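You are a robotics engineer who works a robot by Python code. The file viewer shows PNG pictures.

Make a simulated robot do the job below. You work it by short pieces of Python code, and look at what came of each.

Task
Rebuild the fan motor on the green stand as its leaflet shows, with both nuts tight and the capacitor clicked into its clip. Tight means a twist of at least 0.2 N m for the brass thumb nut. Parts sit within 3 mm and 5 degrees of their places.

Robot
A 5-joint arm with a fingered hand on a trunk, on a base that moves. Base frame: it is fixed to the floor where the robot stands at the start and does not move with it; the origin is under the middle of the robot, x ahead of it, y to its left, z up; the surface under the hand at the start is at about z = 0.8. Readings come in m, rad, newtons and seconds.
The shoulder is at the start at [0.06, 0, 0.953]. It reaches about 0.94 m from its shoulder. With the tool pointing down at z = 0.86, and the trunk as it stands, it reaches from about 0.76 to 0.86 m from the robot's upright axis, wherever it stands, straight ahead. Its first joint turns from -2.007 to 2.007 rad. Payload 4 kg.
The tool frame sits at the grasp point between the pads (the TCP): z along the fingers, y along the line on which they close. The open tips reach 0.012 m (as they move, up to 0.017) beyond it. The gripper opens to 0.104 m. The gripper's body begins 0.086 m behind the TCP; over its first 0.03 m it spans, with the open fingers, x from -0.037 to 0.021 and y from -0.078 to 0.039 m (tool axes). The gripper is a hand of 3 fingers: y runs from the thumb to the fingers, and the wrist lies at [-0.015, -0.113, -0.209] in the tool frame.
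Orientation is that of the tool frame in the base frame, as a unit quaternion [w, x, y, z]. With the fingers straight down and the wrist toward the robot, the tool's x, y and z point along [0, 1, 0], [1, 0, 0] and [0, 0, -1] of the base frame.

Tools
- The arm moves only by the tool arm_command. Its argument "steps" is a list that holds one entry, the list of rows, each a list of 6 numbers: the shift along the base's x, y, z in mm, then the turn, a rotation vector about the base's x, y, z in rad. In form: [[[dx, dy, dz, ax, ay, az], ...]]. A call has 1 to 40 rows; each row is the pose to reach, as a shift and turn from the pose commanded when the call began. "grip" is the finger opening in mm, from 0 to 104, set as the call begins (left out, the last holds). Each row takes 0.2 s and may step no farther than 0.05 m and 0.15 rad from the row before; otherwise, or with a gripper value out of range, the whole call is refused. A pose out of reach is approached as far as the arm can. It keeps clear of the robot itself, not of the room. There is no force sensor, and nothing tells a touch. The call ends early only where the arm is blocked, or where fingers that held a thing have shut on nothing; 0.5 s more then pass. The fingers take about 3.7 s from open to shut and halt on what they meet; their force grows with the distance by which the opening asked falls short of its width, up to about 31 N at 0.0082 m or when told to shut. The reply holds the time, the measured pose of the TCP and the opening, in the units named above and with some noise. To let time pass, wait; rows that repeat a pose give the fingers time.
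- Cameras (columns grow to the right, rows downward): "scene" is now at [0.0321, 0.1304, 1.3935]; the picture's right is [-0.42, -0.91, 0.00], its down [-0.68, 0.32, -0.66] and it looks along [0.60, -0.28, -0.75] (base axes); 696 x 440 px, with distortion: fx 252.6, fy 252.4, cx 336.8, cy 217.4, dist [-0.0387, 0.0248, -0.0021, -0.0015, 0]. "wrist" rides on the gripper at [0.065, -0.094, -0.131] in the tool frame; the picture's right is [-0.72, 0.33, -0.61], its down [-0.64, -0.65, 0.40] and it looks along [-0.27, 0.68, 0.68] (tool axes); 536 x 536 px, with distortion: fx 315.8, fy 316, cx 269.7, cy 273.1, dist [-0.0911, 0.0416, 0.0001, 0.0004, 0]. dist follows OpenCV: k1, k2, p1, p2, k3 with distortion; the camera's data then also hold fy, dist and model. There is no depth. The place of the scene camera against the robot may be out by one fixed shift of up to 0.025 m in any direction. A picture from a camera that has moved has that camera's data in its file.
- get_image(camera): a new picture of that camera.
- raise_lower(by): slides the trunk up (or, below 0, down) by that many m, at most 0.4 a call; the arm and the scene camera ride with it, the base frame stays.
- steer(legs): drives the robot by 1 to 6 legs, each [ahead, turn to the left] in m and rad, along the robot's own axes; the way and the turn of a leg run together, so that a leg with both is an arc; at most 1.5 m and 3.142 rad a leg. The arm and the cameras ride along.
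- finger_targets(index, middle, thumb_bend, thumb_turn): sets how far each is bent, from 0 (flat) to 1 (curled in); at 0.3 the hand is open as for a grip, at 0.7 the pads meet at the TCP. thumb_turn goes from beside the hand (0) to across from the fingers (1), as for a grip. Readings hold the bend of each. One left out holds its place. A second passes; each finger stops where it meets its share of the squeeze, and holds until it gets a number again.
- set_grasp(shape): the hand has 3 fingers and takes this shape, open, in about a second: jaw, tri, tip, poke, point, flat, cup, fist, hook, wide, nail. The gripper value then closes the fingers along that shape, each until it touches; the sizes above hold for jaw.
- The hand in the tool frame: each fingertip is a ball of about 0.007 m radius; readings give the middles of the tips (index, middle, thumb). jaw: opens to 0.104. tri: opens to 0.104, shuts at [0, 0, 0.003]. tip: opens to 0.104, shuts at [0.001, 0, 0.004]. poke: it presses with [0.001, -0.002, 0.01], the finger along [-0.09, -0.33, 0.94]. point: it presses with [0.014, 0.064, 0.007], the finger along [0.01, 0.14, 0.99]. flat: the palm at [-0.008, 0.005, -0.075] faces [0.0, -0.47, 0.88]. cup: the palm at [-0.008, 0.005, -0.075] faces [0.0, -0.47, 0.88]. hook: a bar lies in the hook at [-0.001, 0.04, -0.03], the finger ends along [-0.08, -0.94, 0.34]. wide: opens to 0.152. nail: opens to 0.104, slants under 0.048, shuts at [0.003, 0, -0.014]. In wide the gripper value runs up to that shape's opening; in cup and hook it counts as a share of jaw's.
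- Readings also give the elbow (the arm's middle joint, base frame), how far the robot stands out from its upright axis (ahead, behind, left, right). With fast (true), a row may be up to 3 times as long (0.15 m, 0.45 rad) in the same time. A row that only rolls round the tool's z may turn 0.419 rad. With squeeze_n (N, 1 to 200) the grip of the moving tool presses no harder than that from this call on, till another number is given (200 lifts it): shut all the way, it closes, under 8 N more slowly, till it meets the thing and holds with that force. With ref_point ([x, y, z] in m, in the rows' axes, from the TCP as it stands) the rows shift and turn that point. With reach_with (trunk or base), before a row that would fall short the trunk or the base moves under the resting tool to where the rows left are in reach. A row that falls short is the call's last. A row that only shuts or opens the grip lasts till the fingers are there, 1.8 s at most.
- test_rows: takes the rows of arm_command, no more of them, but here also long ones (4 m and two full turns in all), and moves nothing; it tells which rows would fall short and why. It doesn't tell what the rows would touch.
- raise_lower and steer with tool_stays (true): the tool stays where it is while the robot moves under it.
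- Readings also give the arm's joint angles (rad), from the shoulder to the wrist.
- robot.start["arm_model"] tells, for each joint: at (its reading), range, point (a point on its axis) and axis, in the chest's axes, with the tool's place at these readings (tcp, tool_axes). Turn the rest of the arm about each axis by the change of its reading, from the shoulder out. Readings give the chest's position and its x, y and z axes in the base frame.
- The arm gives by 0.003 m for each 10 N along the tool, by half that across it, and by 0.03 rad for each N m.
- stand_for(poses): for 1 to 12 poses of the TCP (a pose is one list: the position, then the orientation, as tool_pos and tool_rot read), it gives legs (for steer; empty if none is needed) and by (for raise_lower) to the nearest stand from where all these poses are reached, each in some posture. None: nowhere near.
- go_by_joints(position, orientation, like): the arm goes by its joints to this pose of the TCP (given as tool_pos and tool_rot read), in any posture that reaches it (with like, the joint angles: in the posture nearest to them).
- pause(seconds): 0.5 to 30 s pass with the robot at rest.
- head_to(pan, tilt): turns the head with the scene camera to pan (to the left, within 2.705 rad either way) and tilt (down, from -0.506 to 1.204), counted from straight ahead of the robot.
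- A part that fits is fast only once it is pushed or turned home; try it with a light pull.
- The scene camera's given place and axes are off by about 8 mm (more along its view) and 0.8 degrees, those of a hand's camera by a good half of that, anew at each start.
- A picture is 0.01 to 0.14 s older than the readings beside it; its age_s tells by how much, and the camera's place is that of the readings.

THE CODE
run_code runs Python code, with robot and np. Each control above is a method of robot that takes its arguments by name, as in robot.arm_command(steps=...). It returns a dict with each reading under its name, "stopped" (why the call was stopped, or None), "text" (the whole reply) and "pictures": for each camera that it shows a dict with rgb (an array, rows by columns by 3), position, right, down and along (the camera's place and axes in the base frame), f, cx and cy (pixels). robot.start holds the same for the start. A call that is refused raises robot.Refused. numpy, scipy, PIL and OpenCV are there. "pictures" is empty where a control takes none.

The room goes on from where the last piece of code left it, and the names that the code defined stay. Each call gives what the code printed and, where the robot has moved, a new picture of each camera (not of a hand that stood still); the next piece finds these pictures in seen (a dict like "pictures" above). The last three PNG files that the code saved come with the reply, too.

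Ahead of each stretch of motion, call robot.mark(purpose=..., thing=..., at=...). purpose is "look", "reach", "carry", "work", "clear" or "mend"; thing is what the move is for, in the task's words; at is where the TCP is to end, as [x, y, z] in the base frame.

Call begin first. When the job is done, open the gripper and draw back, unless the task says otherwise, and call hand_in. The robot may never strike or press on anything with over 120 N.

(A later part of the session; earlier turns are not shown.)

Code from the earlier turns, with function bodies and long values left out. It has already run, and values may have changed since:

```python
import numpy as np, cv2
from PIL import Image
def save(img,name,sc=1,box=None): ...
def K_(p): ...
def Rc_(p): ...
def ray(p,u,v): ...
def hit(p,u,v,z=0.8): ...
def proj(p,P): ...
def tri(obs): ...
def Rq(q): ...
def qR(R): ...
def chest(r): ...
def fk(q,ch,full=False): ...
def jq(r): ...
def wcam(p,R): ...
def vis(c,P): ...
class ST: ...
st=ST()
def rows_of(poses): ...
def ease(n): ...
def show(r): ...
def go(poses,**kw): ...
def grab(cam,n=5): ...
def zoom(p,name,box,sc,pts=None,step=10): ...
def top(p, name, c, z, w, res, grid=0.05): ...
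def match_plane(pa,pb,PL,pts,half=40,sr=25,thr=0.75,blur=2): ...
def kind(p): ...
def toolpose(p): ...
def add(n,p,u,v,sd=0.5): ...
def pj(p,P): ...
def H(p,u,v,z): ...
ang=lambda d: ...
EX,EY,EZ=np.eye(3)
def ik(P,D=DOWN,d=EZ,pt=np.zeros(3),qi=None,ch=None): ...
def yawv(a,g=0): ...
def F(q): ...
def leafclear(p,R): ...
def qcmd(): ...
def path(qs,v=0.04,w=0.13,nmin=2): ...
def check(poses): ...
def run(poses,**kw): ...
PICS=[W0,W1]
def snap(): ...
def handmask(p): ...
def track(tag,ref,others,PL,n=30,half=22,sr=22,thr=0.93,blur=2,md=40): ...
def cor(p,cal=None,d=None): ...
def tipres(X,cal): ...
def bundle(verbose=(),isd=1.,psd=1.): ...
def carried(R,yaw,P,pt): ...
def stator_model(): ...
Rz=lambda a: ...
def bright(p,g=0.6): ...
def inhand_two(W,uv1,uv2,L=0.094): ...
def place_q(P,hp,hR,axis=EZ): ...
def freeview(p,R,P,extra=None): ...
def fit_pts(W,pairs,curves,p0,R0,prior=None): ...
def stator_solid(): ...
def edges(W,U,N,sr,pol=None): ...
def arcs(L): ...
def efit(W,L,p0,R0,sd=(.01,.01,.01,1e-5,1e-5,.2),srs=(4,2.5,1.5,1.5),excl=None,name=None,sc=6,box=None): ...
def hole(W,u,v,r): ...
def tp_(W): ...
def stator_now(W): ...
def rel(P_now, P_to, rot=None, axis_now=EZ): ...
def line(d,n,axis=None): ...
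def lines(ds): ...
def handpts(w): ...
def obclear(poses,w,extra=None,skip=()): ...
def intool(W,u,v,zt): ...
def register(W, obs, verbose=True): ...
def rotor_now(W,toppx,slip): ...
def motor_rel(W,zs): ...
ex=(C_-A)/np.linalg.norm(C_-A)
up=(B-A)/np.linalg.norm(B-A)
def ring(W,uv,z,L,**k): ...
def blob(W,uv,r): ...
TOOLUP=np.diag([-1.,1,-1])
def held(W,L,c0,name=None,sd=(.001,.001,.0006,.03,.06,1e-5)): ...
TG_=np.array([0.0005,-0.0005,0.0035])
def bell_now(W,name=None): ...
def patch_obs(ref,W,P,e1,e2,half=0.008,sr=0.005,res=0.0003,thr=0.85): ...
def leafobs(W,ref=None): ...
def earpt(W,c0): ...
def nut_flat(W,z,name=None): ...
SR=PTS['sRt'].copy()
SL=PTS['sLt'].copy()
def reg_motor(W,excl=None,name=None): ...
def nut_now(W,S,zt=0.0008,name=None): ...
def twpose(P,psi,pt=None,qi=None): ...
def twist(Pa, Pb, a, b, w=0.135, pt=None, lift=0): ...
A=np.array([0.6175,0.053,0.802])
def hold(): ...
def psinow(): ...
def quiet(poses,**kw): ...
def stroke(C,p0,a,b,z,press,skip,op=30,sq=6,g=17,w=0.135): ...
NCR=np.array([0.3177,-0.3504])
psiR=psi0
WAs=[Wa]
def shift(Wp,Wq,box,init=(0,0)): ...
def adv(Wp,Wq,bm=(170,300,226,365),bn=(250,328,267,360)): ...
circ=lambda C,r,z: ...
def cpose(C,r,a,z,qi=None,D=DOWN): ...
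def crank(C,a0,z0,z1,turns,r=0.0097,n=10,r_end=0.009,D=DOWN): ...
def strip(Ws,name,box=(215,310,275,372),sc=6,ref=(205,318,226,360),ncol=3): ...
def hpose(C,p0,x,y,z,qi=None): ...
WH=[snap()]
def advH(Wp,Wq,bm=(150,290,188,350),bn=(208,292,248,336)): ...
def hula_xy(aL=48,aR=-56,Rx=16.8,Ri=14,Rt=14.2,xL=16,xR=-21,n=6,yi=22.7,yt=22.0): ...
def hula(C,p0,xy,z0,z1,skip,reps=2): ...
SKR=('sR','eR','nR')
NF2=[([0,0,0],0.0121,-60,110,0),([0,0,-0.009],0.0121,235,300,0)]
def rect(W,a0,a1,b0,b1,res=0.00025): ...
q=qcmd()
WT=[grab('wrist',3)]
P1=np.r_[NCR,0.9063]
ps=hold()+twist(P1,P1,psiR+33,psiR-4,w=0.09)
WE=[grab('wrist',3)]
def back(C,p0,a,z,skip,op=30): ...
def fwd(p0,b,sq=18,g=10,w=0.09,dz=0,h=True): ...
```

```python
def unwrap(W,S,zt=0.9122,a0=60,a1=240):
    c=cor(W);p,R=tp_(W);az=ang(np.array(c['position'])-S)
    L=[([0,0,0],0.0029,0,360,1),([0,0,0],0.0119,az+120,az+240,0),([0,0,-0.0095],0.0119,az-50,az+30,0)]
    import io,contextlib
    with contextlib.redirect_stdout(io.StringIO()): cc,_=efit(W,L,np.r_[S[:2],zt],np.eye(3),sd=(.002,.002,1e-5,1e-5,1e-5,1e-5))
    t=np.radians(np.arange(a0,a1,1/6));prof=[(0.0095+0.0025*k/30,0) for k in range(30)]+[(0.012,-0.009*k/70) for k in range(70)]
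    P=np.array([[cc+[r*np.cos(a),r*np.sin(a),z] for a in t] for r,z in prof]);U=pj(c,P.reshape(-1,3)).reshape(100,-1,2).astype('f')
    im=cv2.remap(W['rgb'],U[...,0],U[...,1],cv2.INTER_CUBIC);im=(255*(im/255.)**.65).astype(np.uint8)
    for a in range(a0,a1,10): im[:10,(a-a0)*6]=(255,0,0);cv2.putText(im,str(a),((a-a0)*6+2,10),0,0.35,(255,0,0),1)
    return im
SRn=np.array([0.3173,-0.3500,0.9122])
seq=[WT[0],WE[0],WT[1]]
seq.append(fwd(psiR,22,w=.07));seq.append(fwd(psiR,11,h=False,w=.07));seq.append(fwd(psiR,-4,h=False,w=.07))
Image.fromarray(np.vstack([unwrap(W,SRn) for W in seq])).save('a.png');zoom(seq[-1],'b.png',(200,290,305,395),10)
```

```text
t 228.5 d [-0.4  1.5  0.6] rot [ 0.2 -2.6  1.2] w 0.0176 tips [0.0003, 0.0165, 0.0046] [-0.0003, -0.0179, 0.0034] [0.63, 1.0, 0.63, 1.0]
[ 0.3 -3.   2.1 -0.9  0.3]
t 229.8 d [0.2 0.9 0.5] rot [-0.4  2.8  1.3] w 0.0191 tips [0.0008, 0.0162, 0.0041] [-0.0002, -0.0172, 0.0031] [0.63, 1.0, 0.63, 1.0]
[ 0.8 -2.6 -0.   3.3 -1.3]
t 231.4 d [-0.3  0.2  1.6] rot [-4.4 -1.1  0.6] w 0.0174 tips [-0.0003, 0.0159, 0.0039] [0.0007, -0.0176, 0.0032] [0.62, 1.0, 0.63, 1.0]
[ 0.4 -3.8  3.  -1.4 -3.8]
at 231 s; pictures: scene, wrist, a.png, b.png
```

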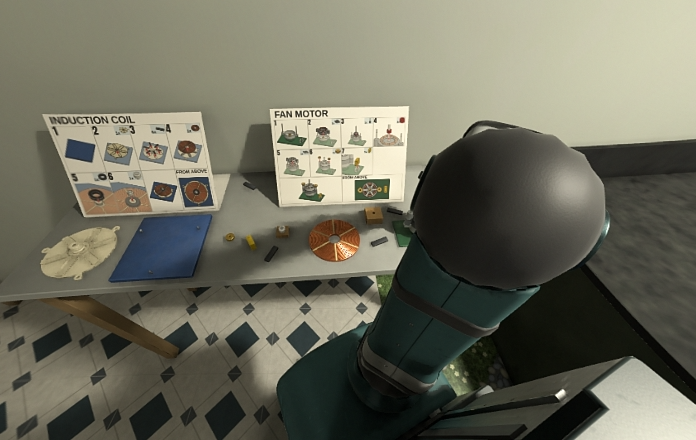

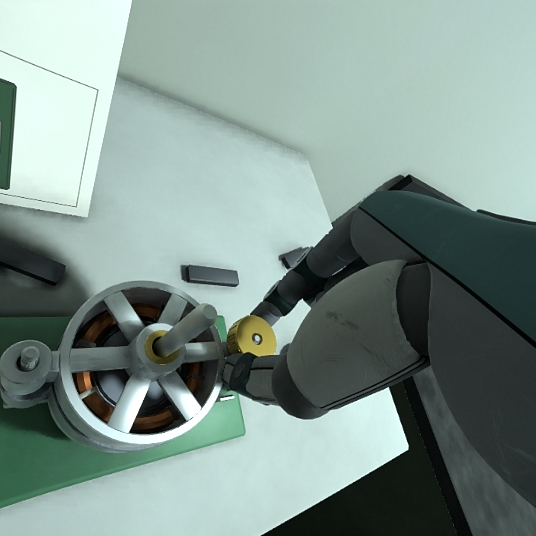

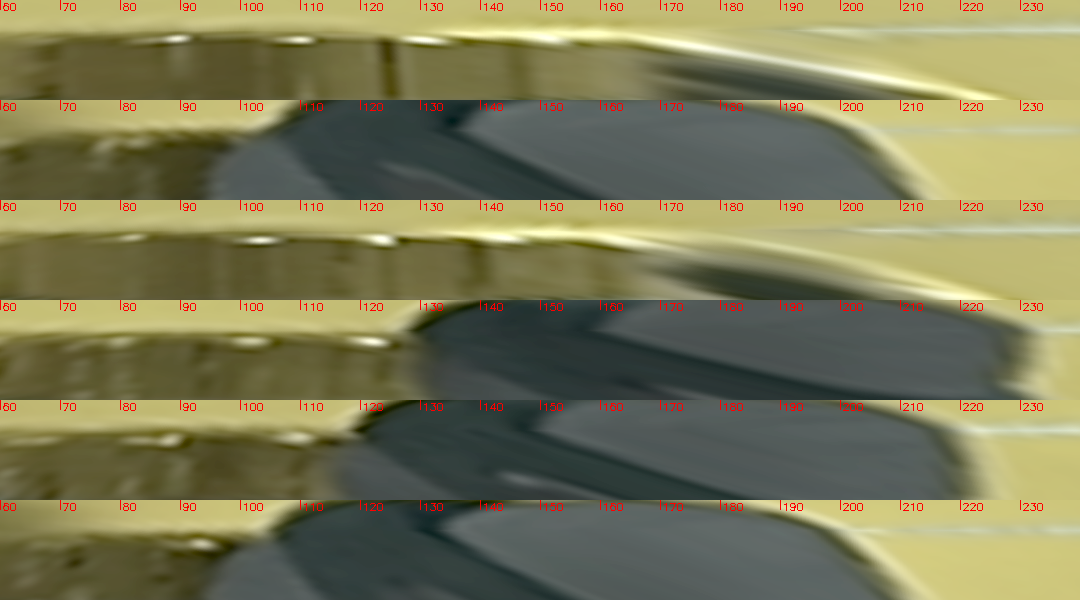

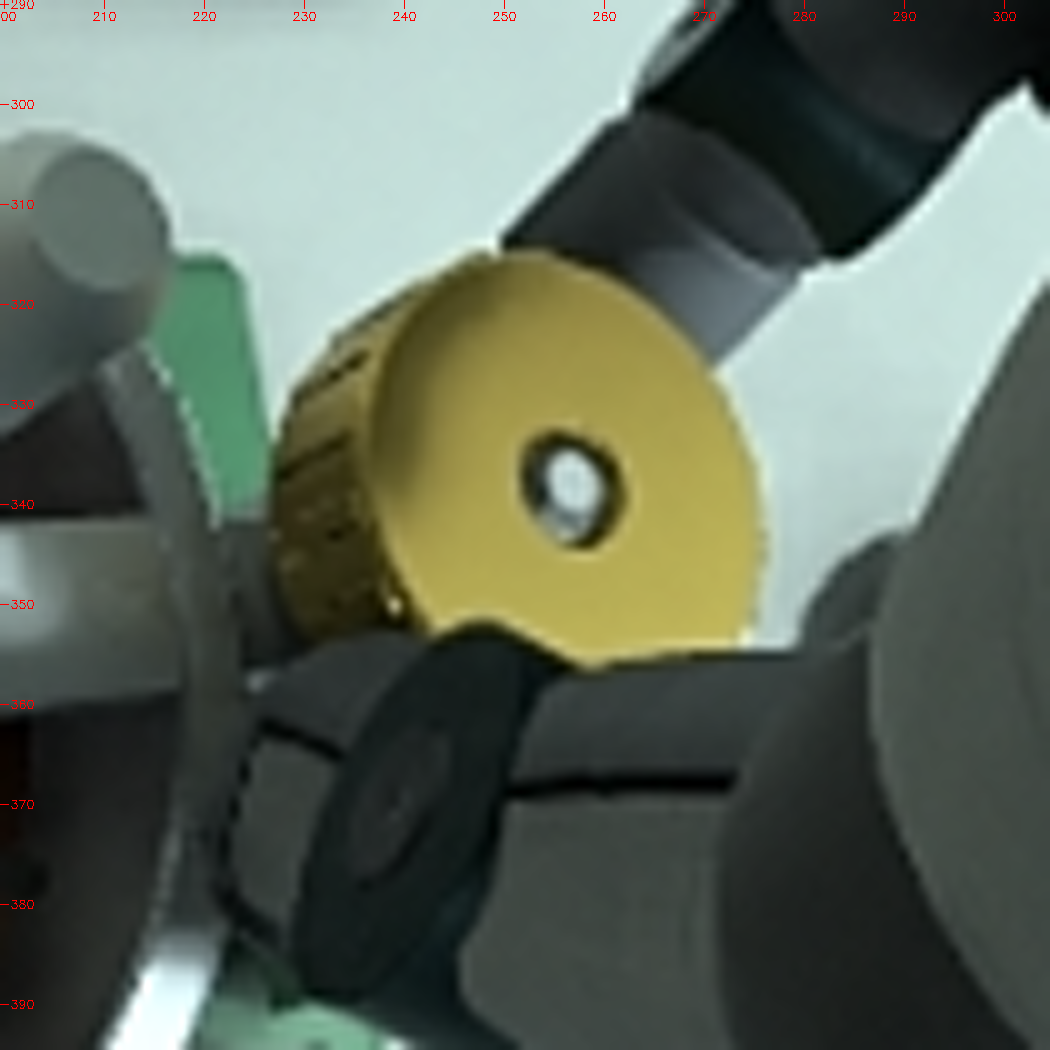

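```python
seq.append(fwd(psiR,-30,h=False,w=.12,dz=0.0003));zoom(seq[-1],'b.png',(200,290,305,395),10)
WT.append(back(NCR,psiR,33,0.9063,SKR));seq.append(WT[-1])
Image.fromarray(np.vstack([unwrap(W,SRn,a0=20,a1=200) for W in seq[2:]])).save('a.png')
strip([WT[0],WT[1],WT[2]],'c.png',ncol=3,sc=7,ref=(200,318,222,360))
```

```text
t 233.1 d [-0.4  0.6  0.4] rot [-0.6 -2.  -2.3] w 0.018 tips [-0.0003, 0.0179, 0.0035] [0.0003, -0.0172, 0.0029] [0.62, 1.0, 0.63, 1.0]
[ 0.3 -5.1  3.3  2.1  1.9]
obstacle clearance (0.0019, 'motor', 2)
t 236.8 d [-1.1  0.   1.3] rot [-1.4 -0.7  0.5] w 0.0289 tips [-0.0003, 0.0226, 0.0045] [-0.001, -0.0231, 0.0024] [0.58, 0.93, 0.58, 1.0]
at 237 s; pictures: scene, wrist, b.png, a.png, c.png
```

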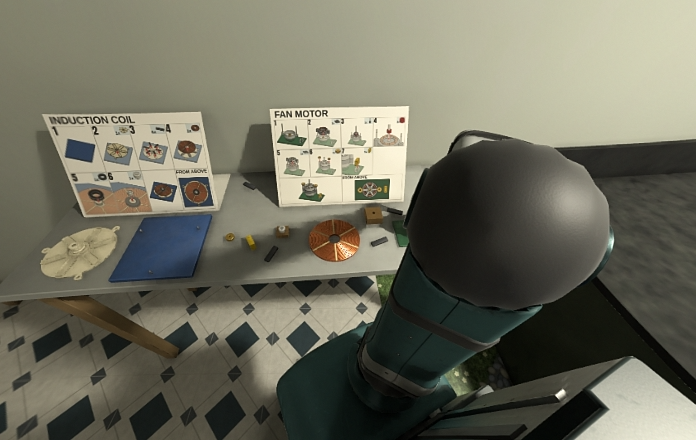

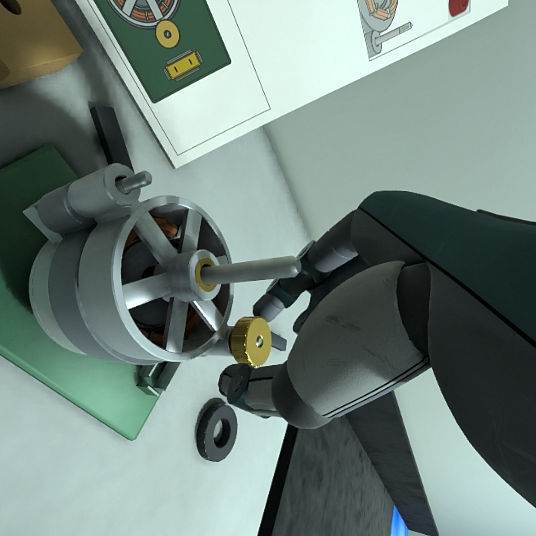

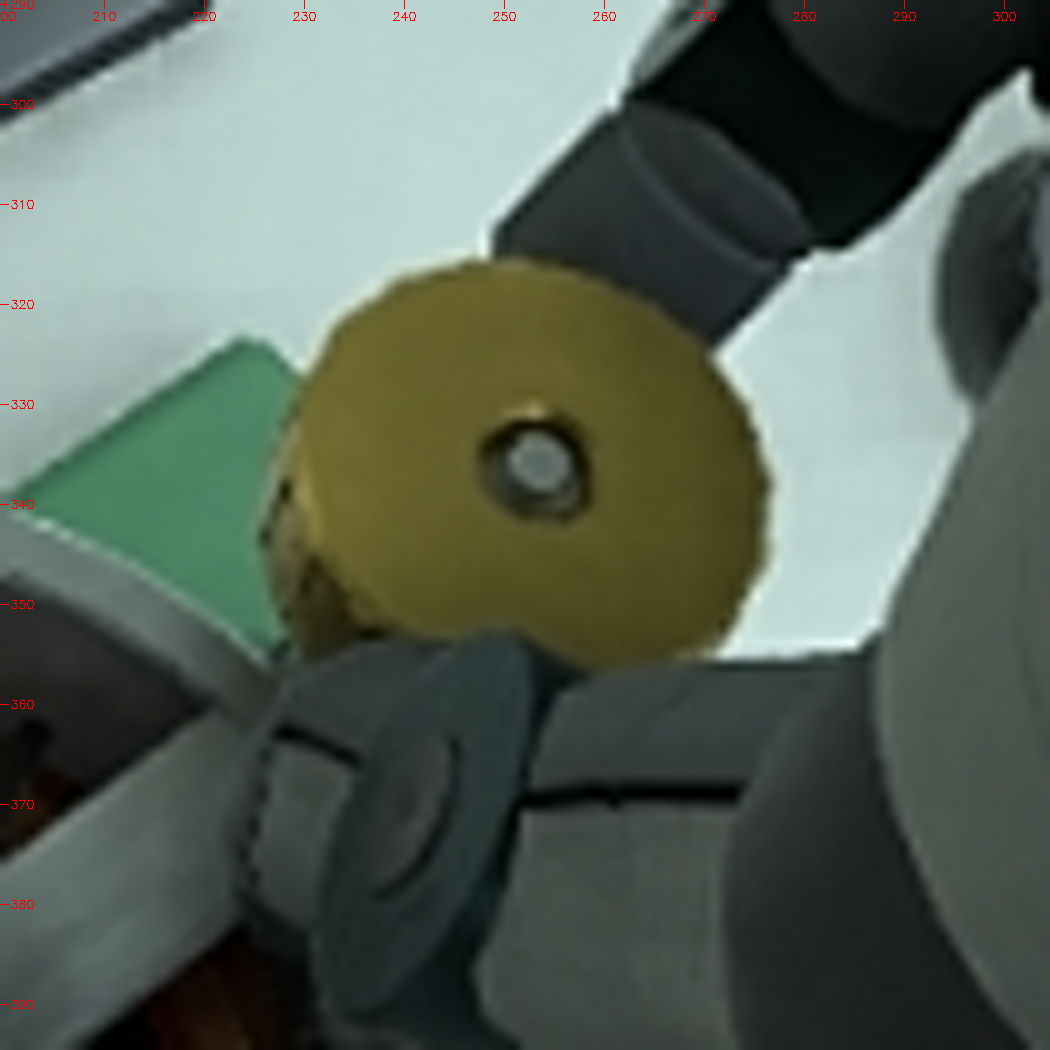

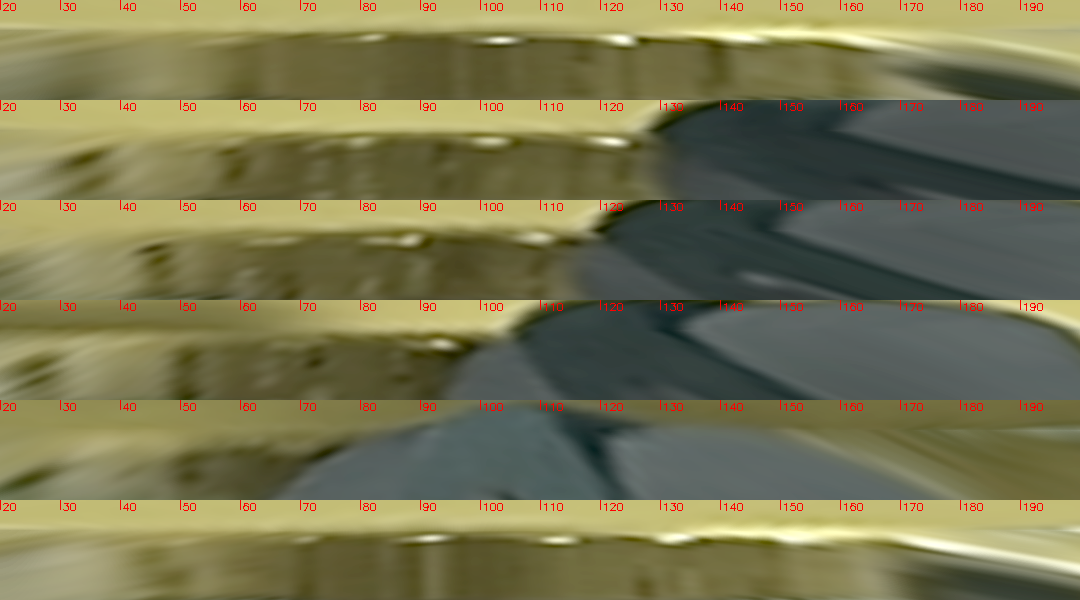

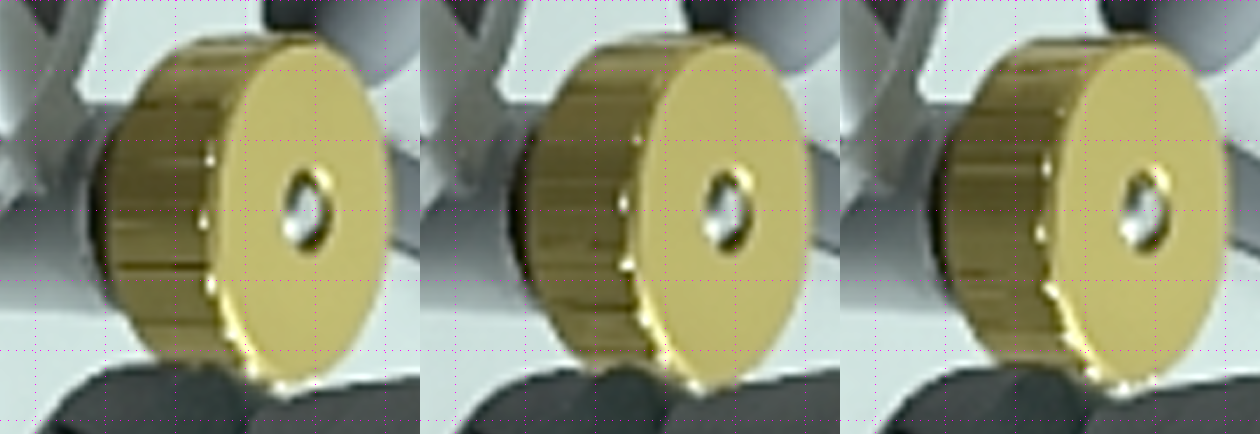

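```python
W=WT[-1];c=cor(W)
pts=np.vstack([pj(c,circ(SL,0.008,z)) for z in(0.899,0.874,0.852)]+[pj(c,np.array([np.r_[SL[:2],z] for z in np.arange(0.899,0.9135,0.001)]))])
zoom(bright(W,.75),'a.png',(15,145,165,260),7,pts)
zoom(bright(W,.75),'b.png',(175,300,290,380),9,np.vstack([pj(c,circ(SR,0.008,z)) for z in(0.899,0.874)]))
Image.fromarray(rect(PICS[28],0.125,0.195,0.105,0.165,0.00007)).save('c.png')
```

```text
at 237 s; pictures: a.png, b.png, c.png
```

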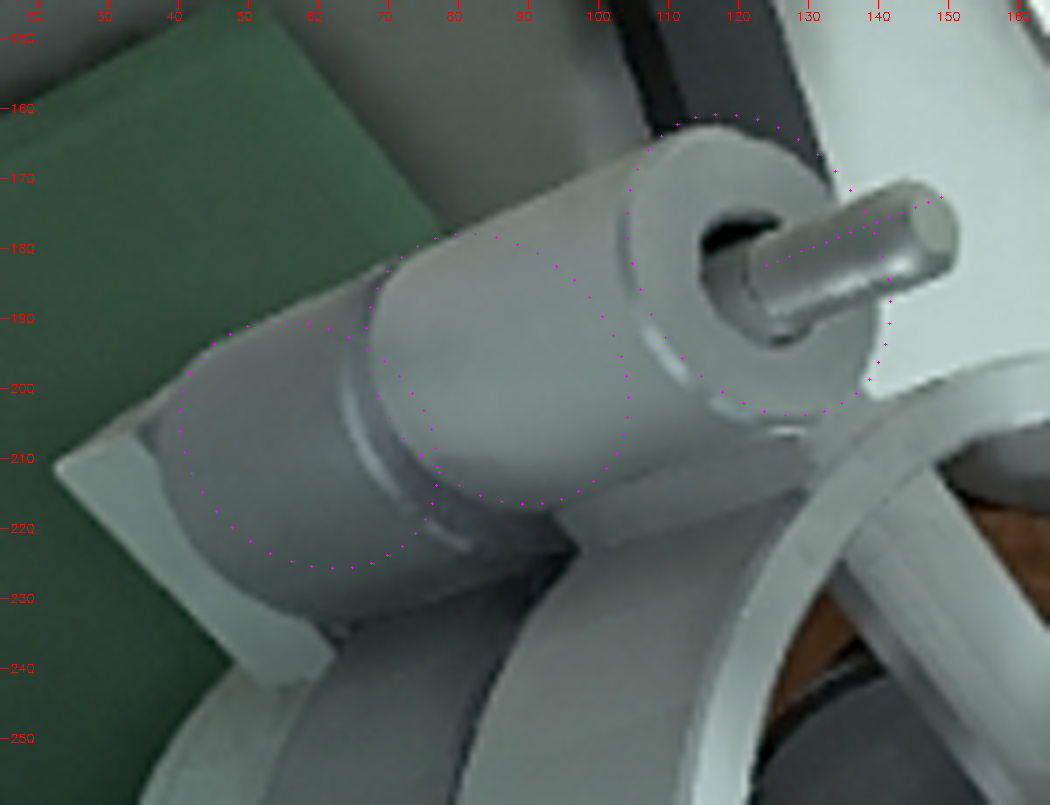

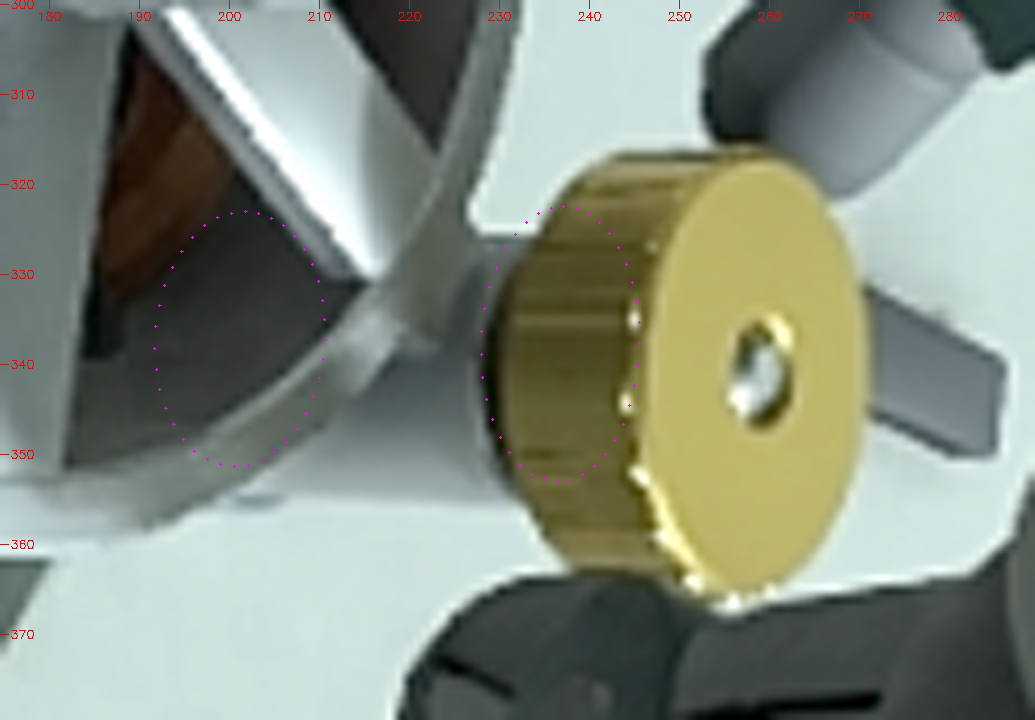

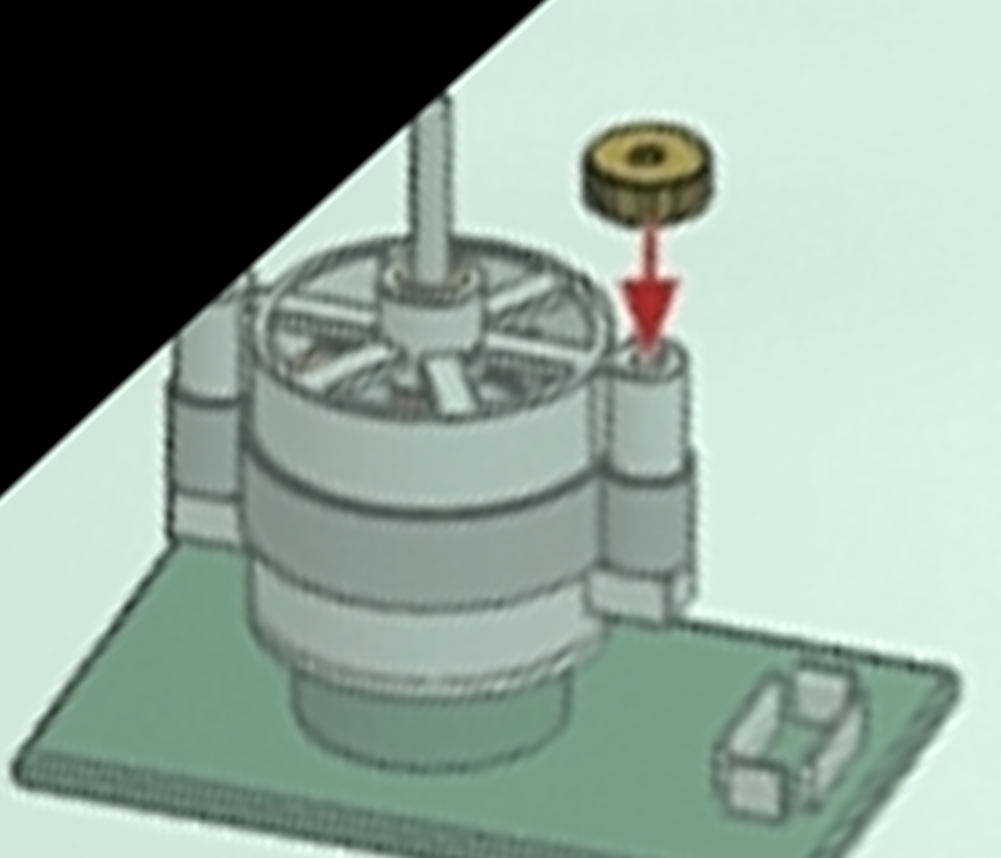

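```python
WE=[seq[-2]]
for i in range(2):
    WE.append(fwd(psiR,-30,w=.12,dz=0.0003));WT.append(back(NCR,psiR,33,0.9063,SKR))
Image.fromarray(np.vstack([unwrap(W,SRn,a0=20,a1=200) for W in WT])).save('a.png')
strip(WT,'c.png',ncol=3,sc=7,ref=(200,318,222,360));strip(WE,'b.png',box=(210,295,290,395),ncol=3,sc=5,ref=None)
```

```text
t 240.5 d [ 0.3  0.5 -0.6] rot [-0.6 -2.4 -2.3] w 0.0173 tips [-0.0006, 0.0161, 0.0047] [0.0006, -0.017, 0.0026] [0.63, 1.0, 0.63, 1.0]
[ 0.  -4.9  2.3 -0.2  2.2]
obstacle clearance (0.0019, 'motor', 2)
t 244.2 d [-0.1  0.   0.4] rot [ 1.6 -1.4  0.3] w 0.0291 tips [0.0001, 0.0221, 0.0039] [-0.0003, -0.0226, 0.0031] [0.57, 0.93, 0.59, 1.0]
t 247.9 d [-1.4  0.2  0.1] rot [-1.  -2.3 -0.4] w 0.0162 tips [0.0019, 0.0159, 0.0034] [0.0006, -0.0164, 0.003] [0.63, 1.0, 0.63, 1.0]
[ 0.7 -3.5  3.7 -2.  -0. ]
obstacle clearance (0.0019, 'motor', 2)
t 251.6 d [-0.6  0.2  0.2] rot [-1.4  2.2 -0.2] w 0.0291 tips [-0.0004, 0.0226, 0.004] [0.0002, -0.0232, 0.0032] [0.58, 0.93, 0.59, 1.0]
at 252 s; pictures: scene, wrist, a.png, c.png, b.png
```

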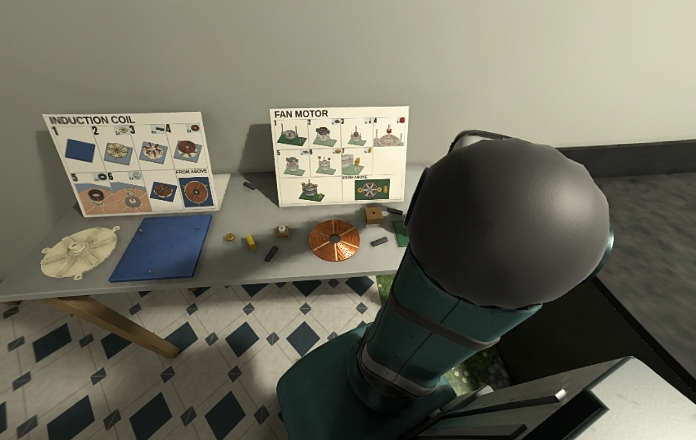

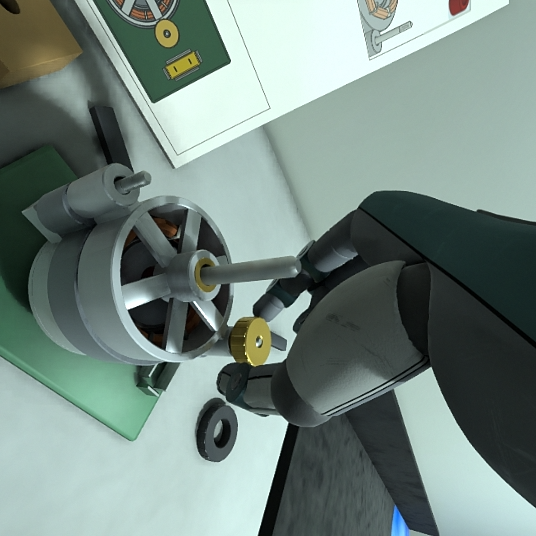

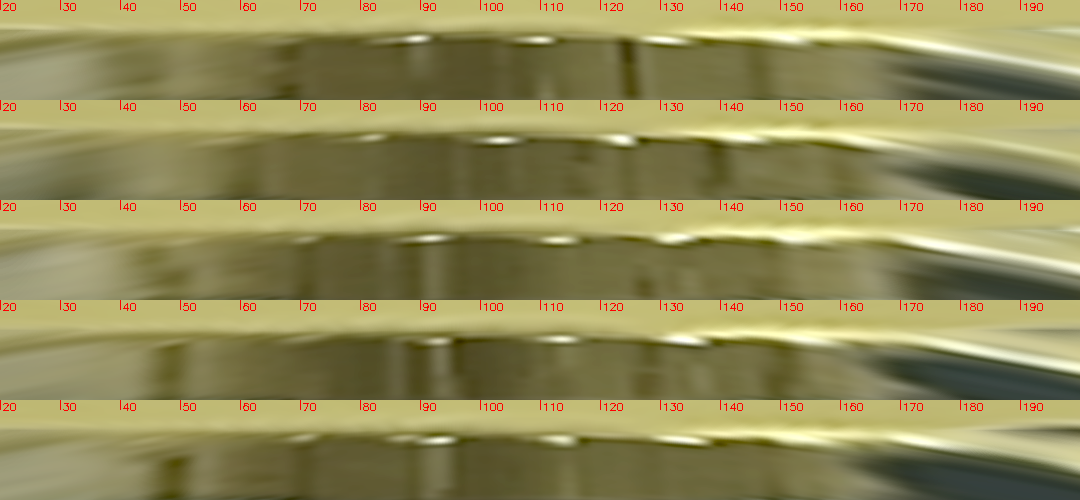

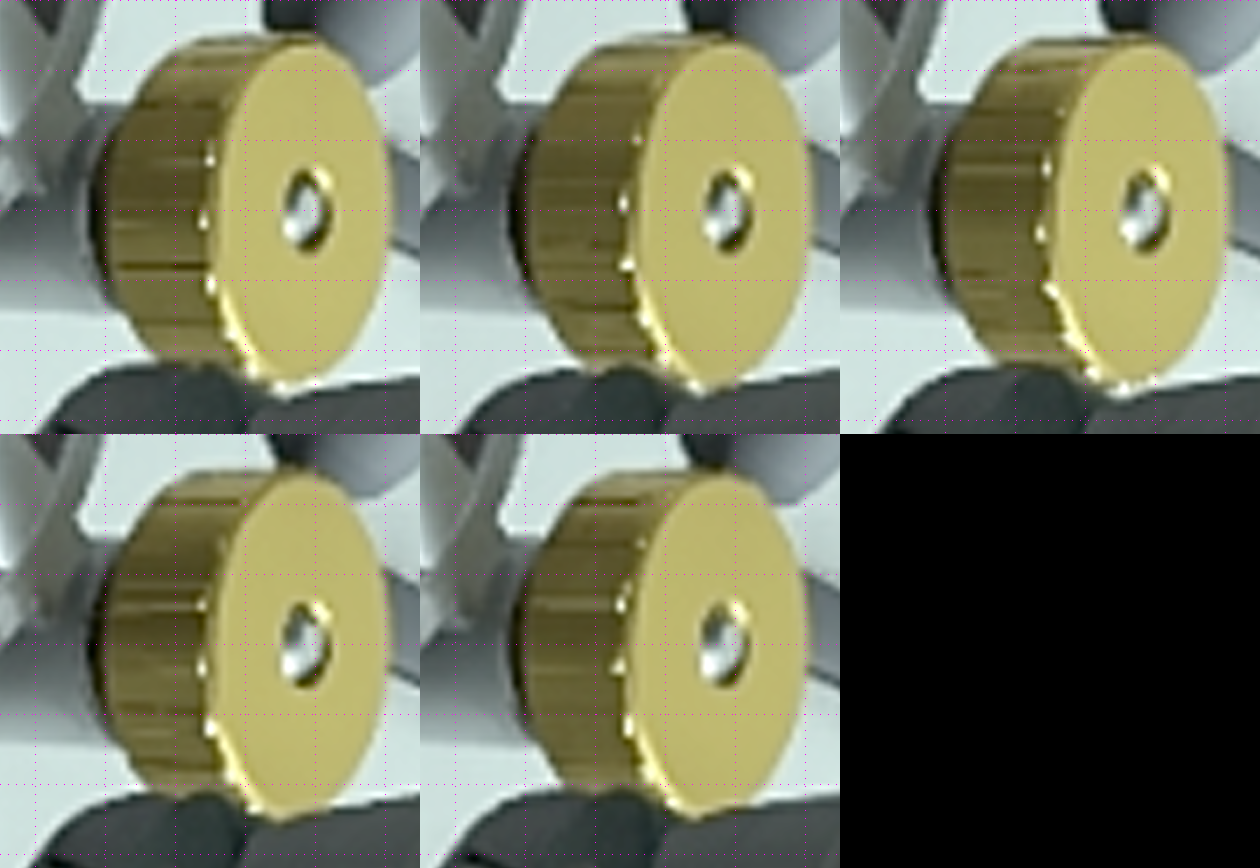

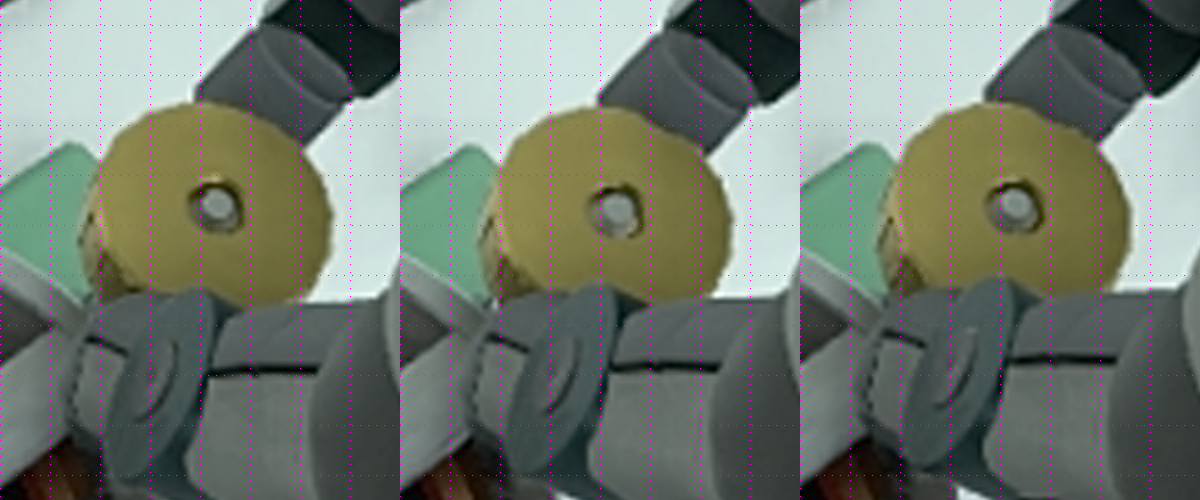

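```python
def yel(W):
    a=W['rgb'].astype(float);y=(a[...,0]-a[...,2])/(a.sum(-1)+40);y=np.clip((y-0.02)/0.12,0,1)*200;return {'rgb':np.repeat(y[...,None],3,-1)}
def advS(W0,W):
    e=shift(W0,W,(185,300,232,324),init=(0,0));e2=shift(W0,W,(190,330,224,360),init=e);n=shift(yel(W0),yel(W),(264,322,277,360),init=e);print('motor',e,e2,'nut',n,'down mm',round(((e+e2)/2-n)[0]/1.63,3))
for W in WT[1:]: advS(WT[0],W)
for W in WAs[1:]: advS(WAs[0],W)
strip(WT,'c.png',box=(247,327,272,352),ncol=3,sc=15,ref=(200,318,222,360))
```

```text
motor [0.0483 0.9754] [0.11   1.0957] nut [0.1786 1.094 ] down mm -0.061
motor [0.5268 0.9037] [0.5414 0.9514] nut [0.2177 1.0833] down mm 0.194
motor [0.2462 2.2435] [0.2696 2.2953] nut [0.0164 2.3079] down mm 0.148
motor [0.3826 1.2594] [0.4297 1.2968] nut [-0.1143  1.1902] down mm 0.319
motor [-0.2248  0.9392] [-0.2625  0.6256] nut [-0.4161  0.3998] down mm 0.106
motor [0.1606 1.6288] [0.19   1.4397] nut [-0.2149  1.3303] down mm 0.239
motor [0.2668 1.6278] [0.2938 1.348 ] nut [-0.3091  1.0698] down mm 0.362
motor [-0.0425  0.272 ] [-0.1512  0.1768] nut [-0.7539 -0.1507] down mm 0.403
at 252 s; pictures: c.png
```

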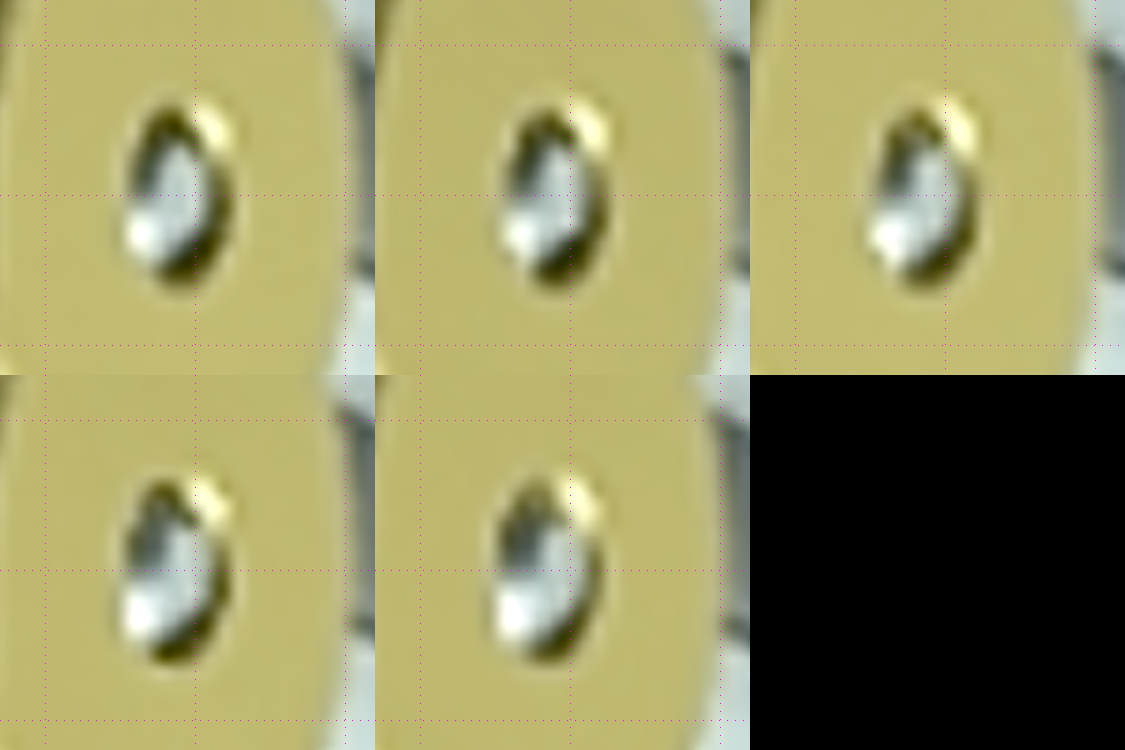

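```python
fwd(psiR,0,w=.135,sq=10,dz=0.0005)
xy=hula_xy(aL=48,aR=-58,Rx=13.3,Ri=12.6,Rt=12.8,xL=15,xR=-20,n=5);print(np.round(xy,1))
q=qcmd();first=[(0,0),(-8,0),(-17,2)]+xy+xy
ps=hold()+[hpose(NCR,psiR,x,y,0.9068,q) for x,y in first[1:]]
assert obclear(ps,30,skip=SKR)>0.001
robot.mark(purpose='work',thing='brass thumb nut',at=list(map(float,ps[-1][0])));quiet(ps,grip=30,squeeze_n=10);WH.append(grab('wrist',3))
advH(WH[1],WH[-1])
def ntop(W,z=0.9115,name=None):
    import io,contextlib
    with contextlib.redirect_stdout(io.StringIO()):
        reg_motor(W);p,R=tp_(W);cc,Rr=efit(W,NF2,np.array([0.3173,-0.3499,z]),R@TOOLUP,sd=(.0001,.0001,.003,1e-5,1e-5,1e-5),name=name)
    print('NUT',cc*1e3);return cc[2]
ntop(WH[-1]);zoom(WH[-1],'b.png',(170,270,275,375),10)
```

```text
t 254.0 d [-0.4  1.   0.5] rot [-3.7 -1.4 -0.1] w 0.0204 tips [0.0006, 0.0158, 0.0035] [-0.0007, -0.0181, 0.0035] [0.63, 1.0, 0.62, 1.0]
[ 1.7 -3.   4.6 -4.1 -2.4]
[[-19.   11.2]
 [-11.3  15.2]
 [ -8.   11.8]
 [ -3.6   9.7]
 [  1.3   9.3]
 [  6.   10.6]
 [  9.9  13.4]
 [ 15.    0. ]
 [  9.9 -14.3]
 [  6.  -11.5]
 [  1.3 -10.2]
 [ -3.6 -10.6]
 [ -8.  -12.6]
 [-11.3 -16. ]
 [-19.  -12. ]
 [-20.    0. ]]
obstacle clearance (0.0023, 'motor', 29)
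t 262.1 d [-0.1 -0.5  0.2] rot [-1.1  1.5 -0.1] w 0.0305 tips [0.0, 0.0207, 0.0035] [0.0009, -0.0233, 0.0035] [0.59, 0.93, 0.58, 1.0]
motor [3.7914 0.3495] nut [0.405  2.4216] down mm 3.132924958137523 side px 0.24353193243807106
NUT [ 317.1303 -349.8498  910.1985]
at 262 s; pictures: scene, wrist, b.png
```

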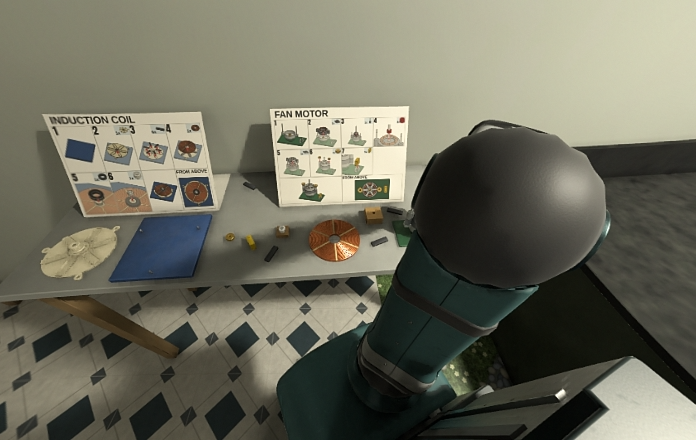

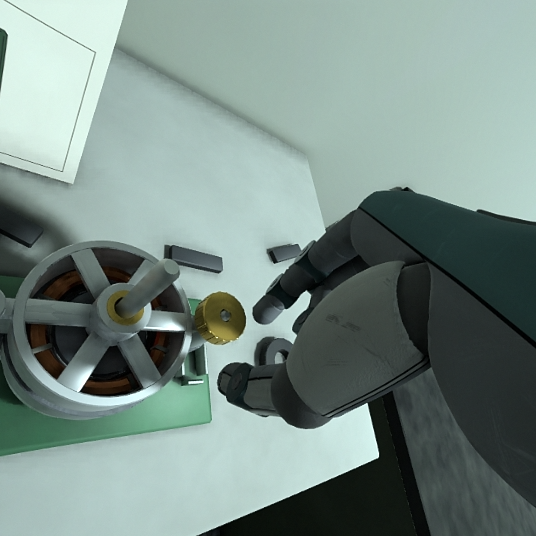

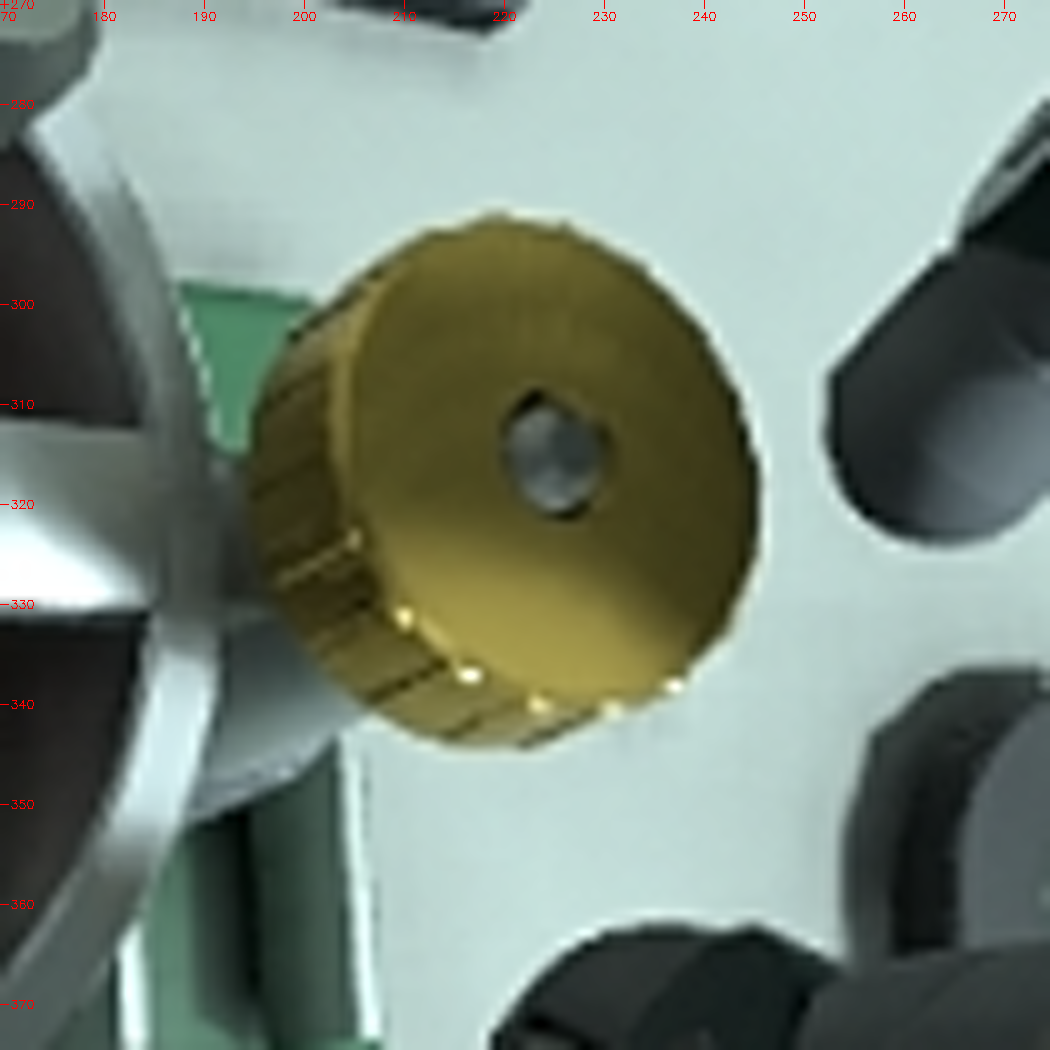

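```python
WH.append(hula(NCR,psiR,xy,0.9068,0.9062,SKR));advH(WH[-2],WH[-1]);ntop(WH[-1],0.9095)
strip([WH[5],WH[6],WH[7]],'a.png',box=(183,286,248,350),sc=6,ref=(176,355,208,388));zoom(WH[-1],'b.png',(170,270,275,375),10)
```

```text
obstacle clearance (0.0018, 'motor', 26)
t 269.0 d [-0.6  1.2  0.8] rot [ 1.3  0.3 -0.1] w 0.0277 tips [-0.0002, 0.0203, 0.0042] [0.0009, -0.0233, 0.0035] [0.6, 0.93, 0.59, 1.0]
motor [ 2.6658 -0.3802] nut [ 2.6914 -0.0524] down mm 0.10262294595838958 side px 0.30134852198903916
NUT [ 317.1851 -349.8043  910.1507]
at 269 s; pictures: scene, wrist, a.png, b.png
```

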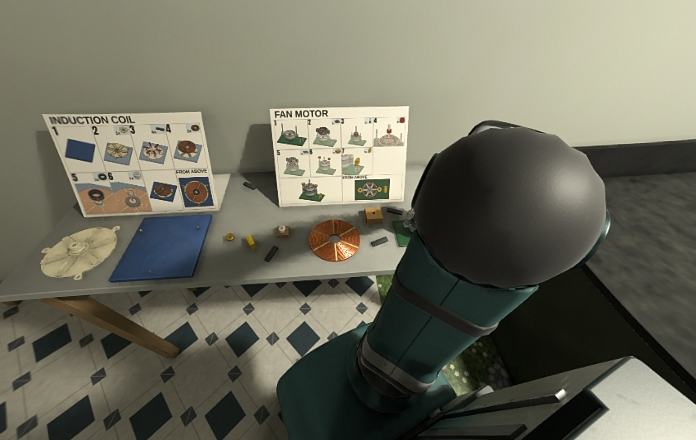

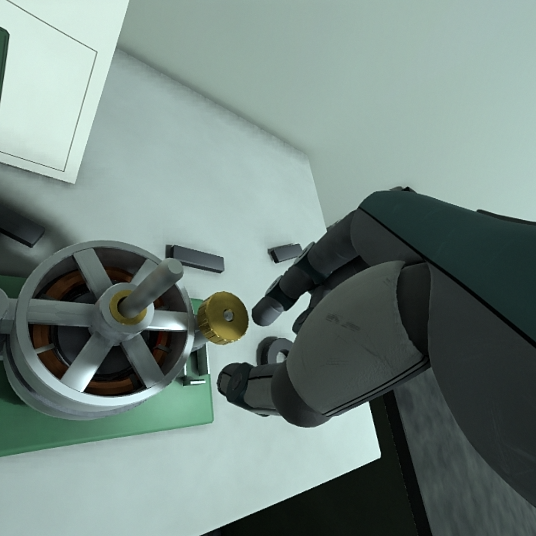

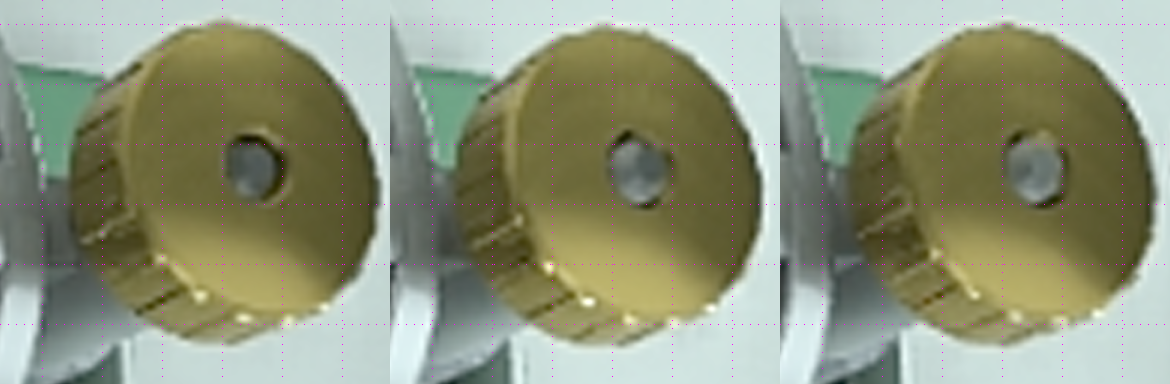

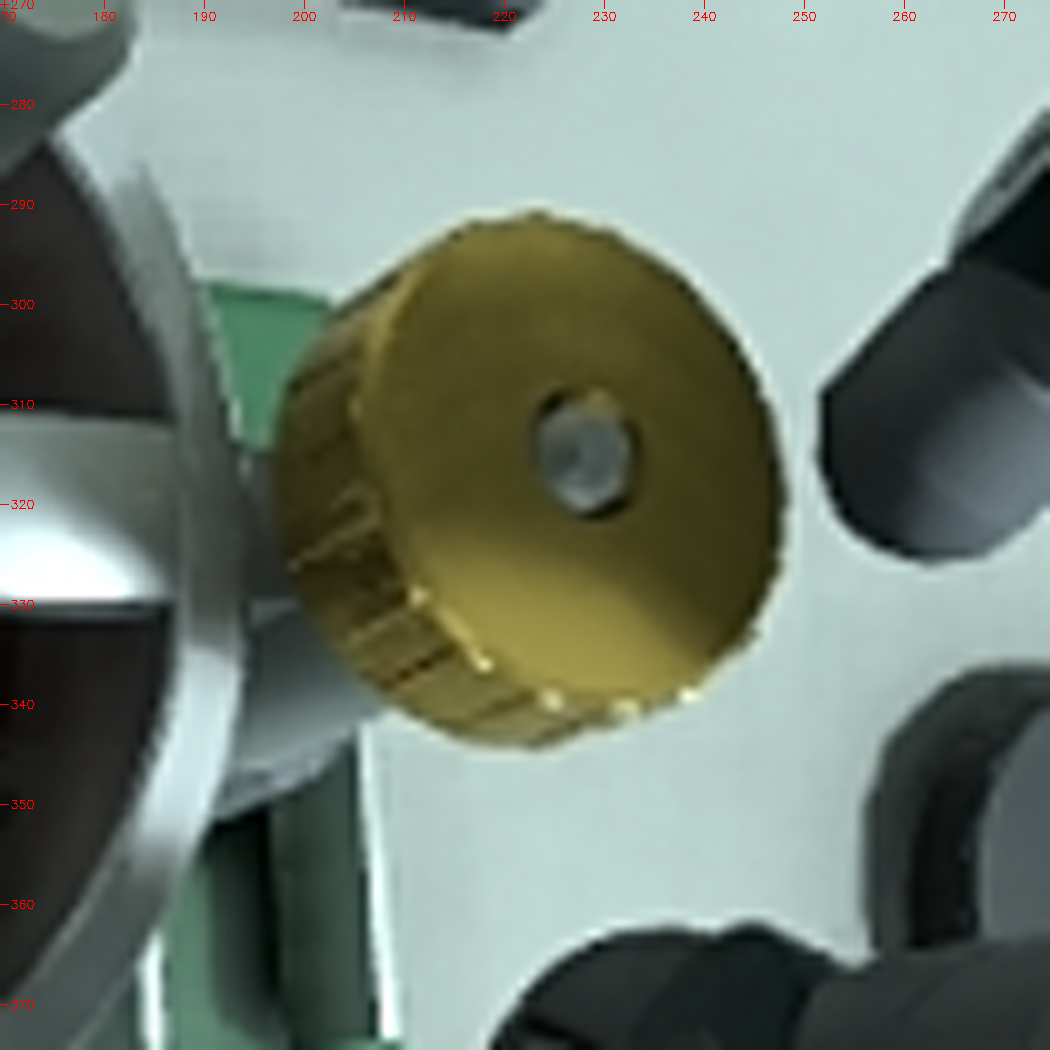

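```python
q=qcmd();ps=[]
for s in [.06,.19,.34,.49,.64,.79,.93,1]:
    ps.append(hpose(NCR,psiR+33*s,-20*max(0,1-s/0.8),0,0.9063,q))
assert obclear(ps,30,skip=SKR)>0.001
robot.mark(purpose='work',thing='brass thumb nut',at=list(map(float,ps[-1][0])))
quiet(ps);WT.append(grab('wrist',3));advS(WT[0],WT[-1])
seq=[WT[-1],fwd(psiR,18,w=.09,dz=-0.0003)];seq.append(fwd(psiR,7,w=.09,h=False))
Image.fromarray(np.vstack([unwrap(W,SRn,zt=0.9105,a0=20,a1=200) for W in seq])).save('a.png')
strip([WT[0],WT[4],WT[5]],'c.png',ncol=3,sc=7,ref=(200,318,222,360));zoom(seq[-1],'b.png',(200,290,305,395),10)
```

```text
obstacle clearance (0.0062, 'motor', 7)
t 271.0 d [-1.1  0.8 -0.4] rot [-1.5 -0.7  0.5] w 0.0288 tips [-0.0002, 0.0215, 0.0042] [0.0009, -0.0233, 0.0035] [0.58, 0.93, 0.59, 1.0]
motor [ 1.8246 -0.1038] [1.7524 0.0909] nut [-0.904   0.8715] down mm 1.652
t 273.0 d [-0.3  0.1  0.2] rot [ 1.5 -0.7  1.2] w 0.0182 tips [0.0016, 0.0153, 0.0043] [-0.0019, -0.0182, 0.003] [0.63, 1.0, 0.63, 1.0]
[-0.4 -2.5 -0.8  3.   0. ]
t 274.0 d [-0.7  0.7  0.5] rot [-3.2  1.1  1.3] w 0.0175 tips [0.0004, 0.0162, 0.0041] [-0.0001, -0.0177, 0.0029] [0.63, 1.0, 0.63, 1.0]
[ 0.7 -4.4  2.1 -0.8 -5. ]
at 274 s; pictures: scene, wrist, a.png, c.png, b.png
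```

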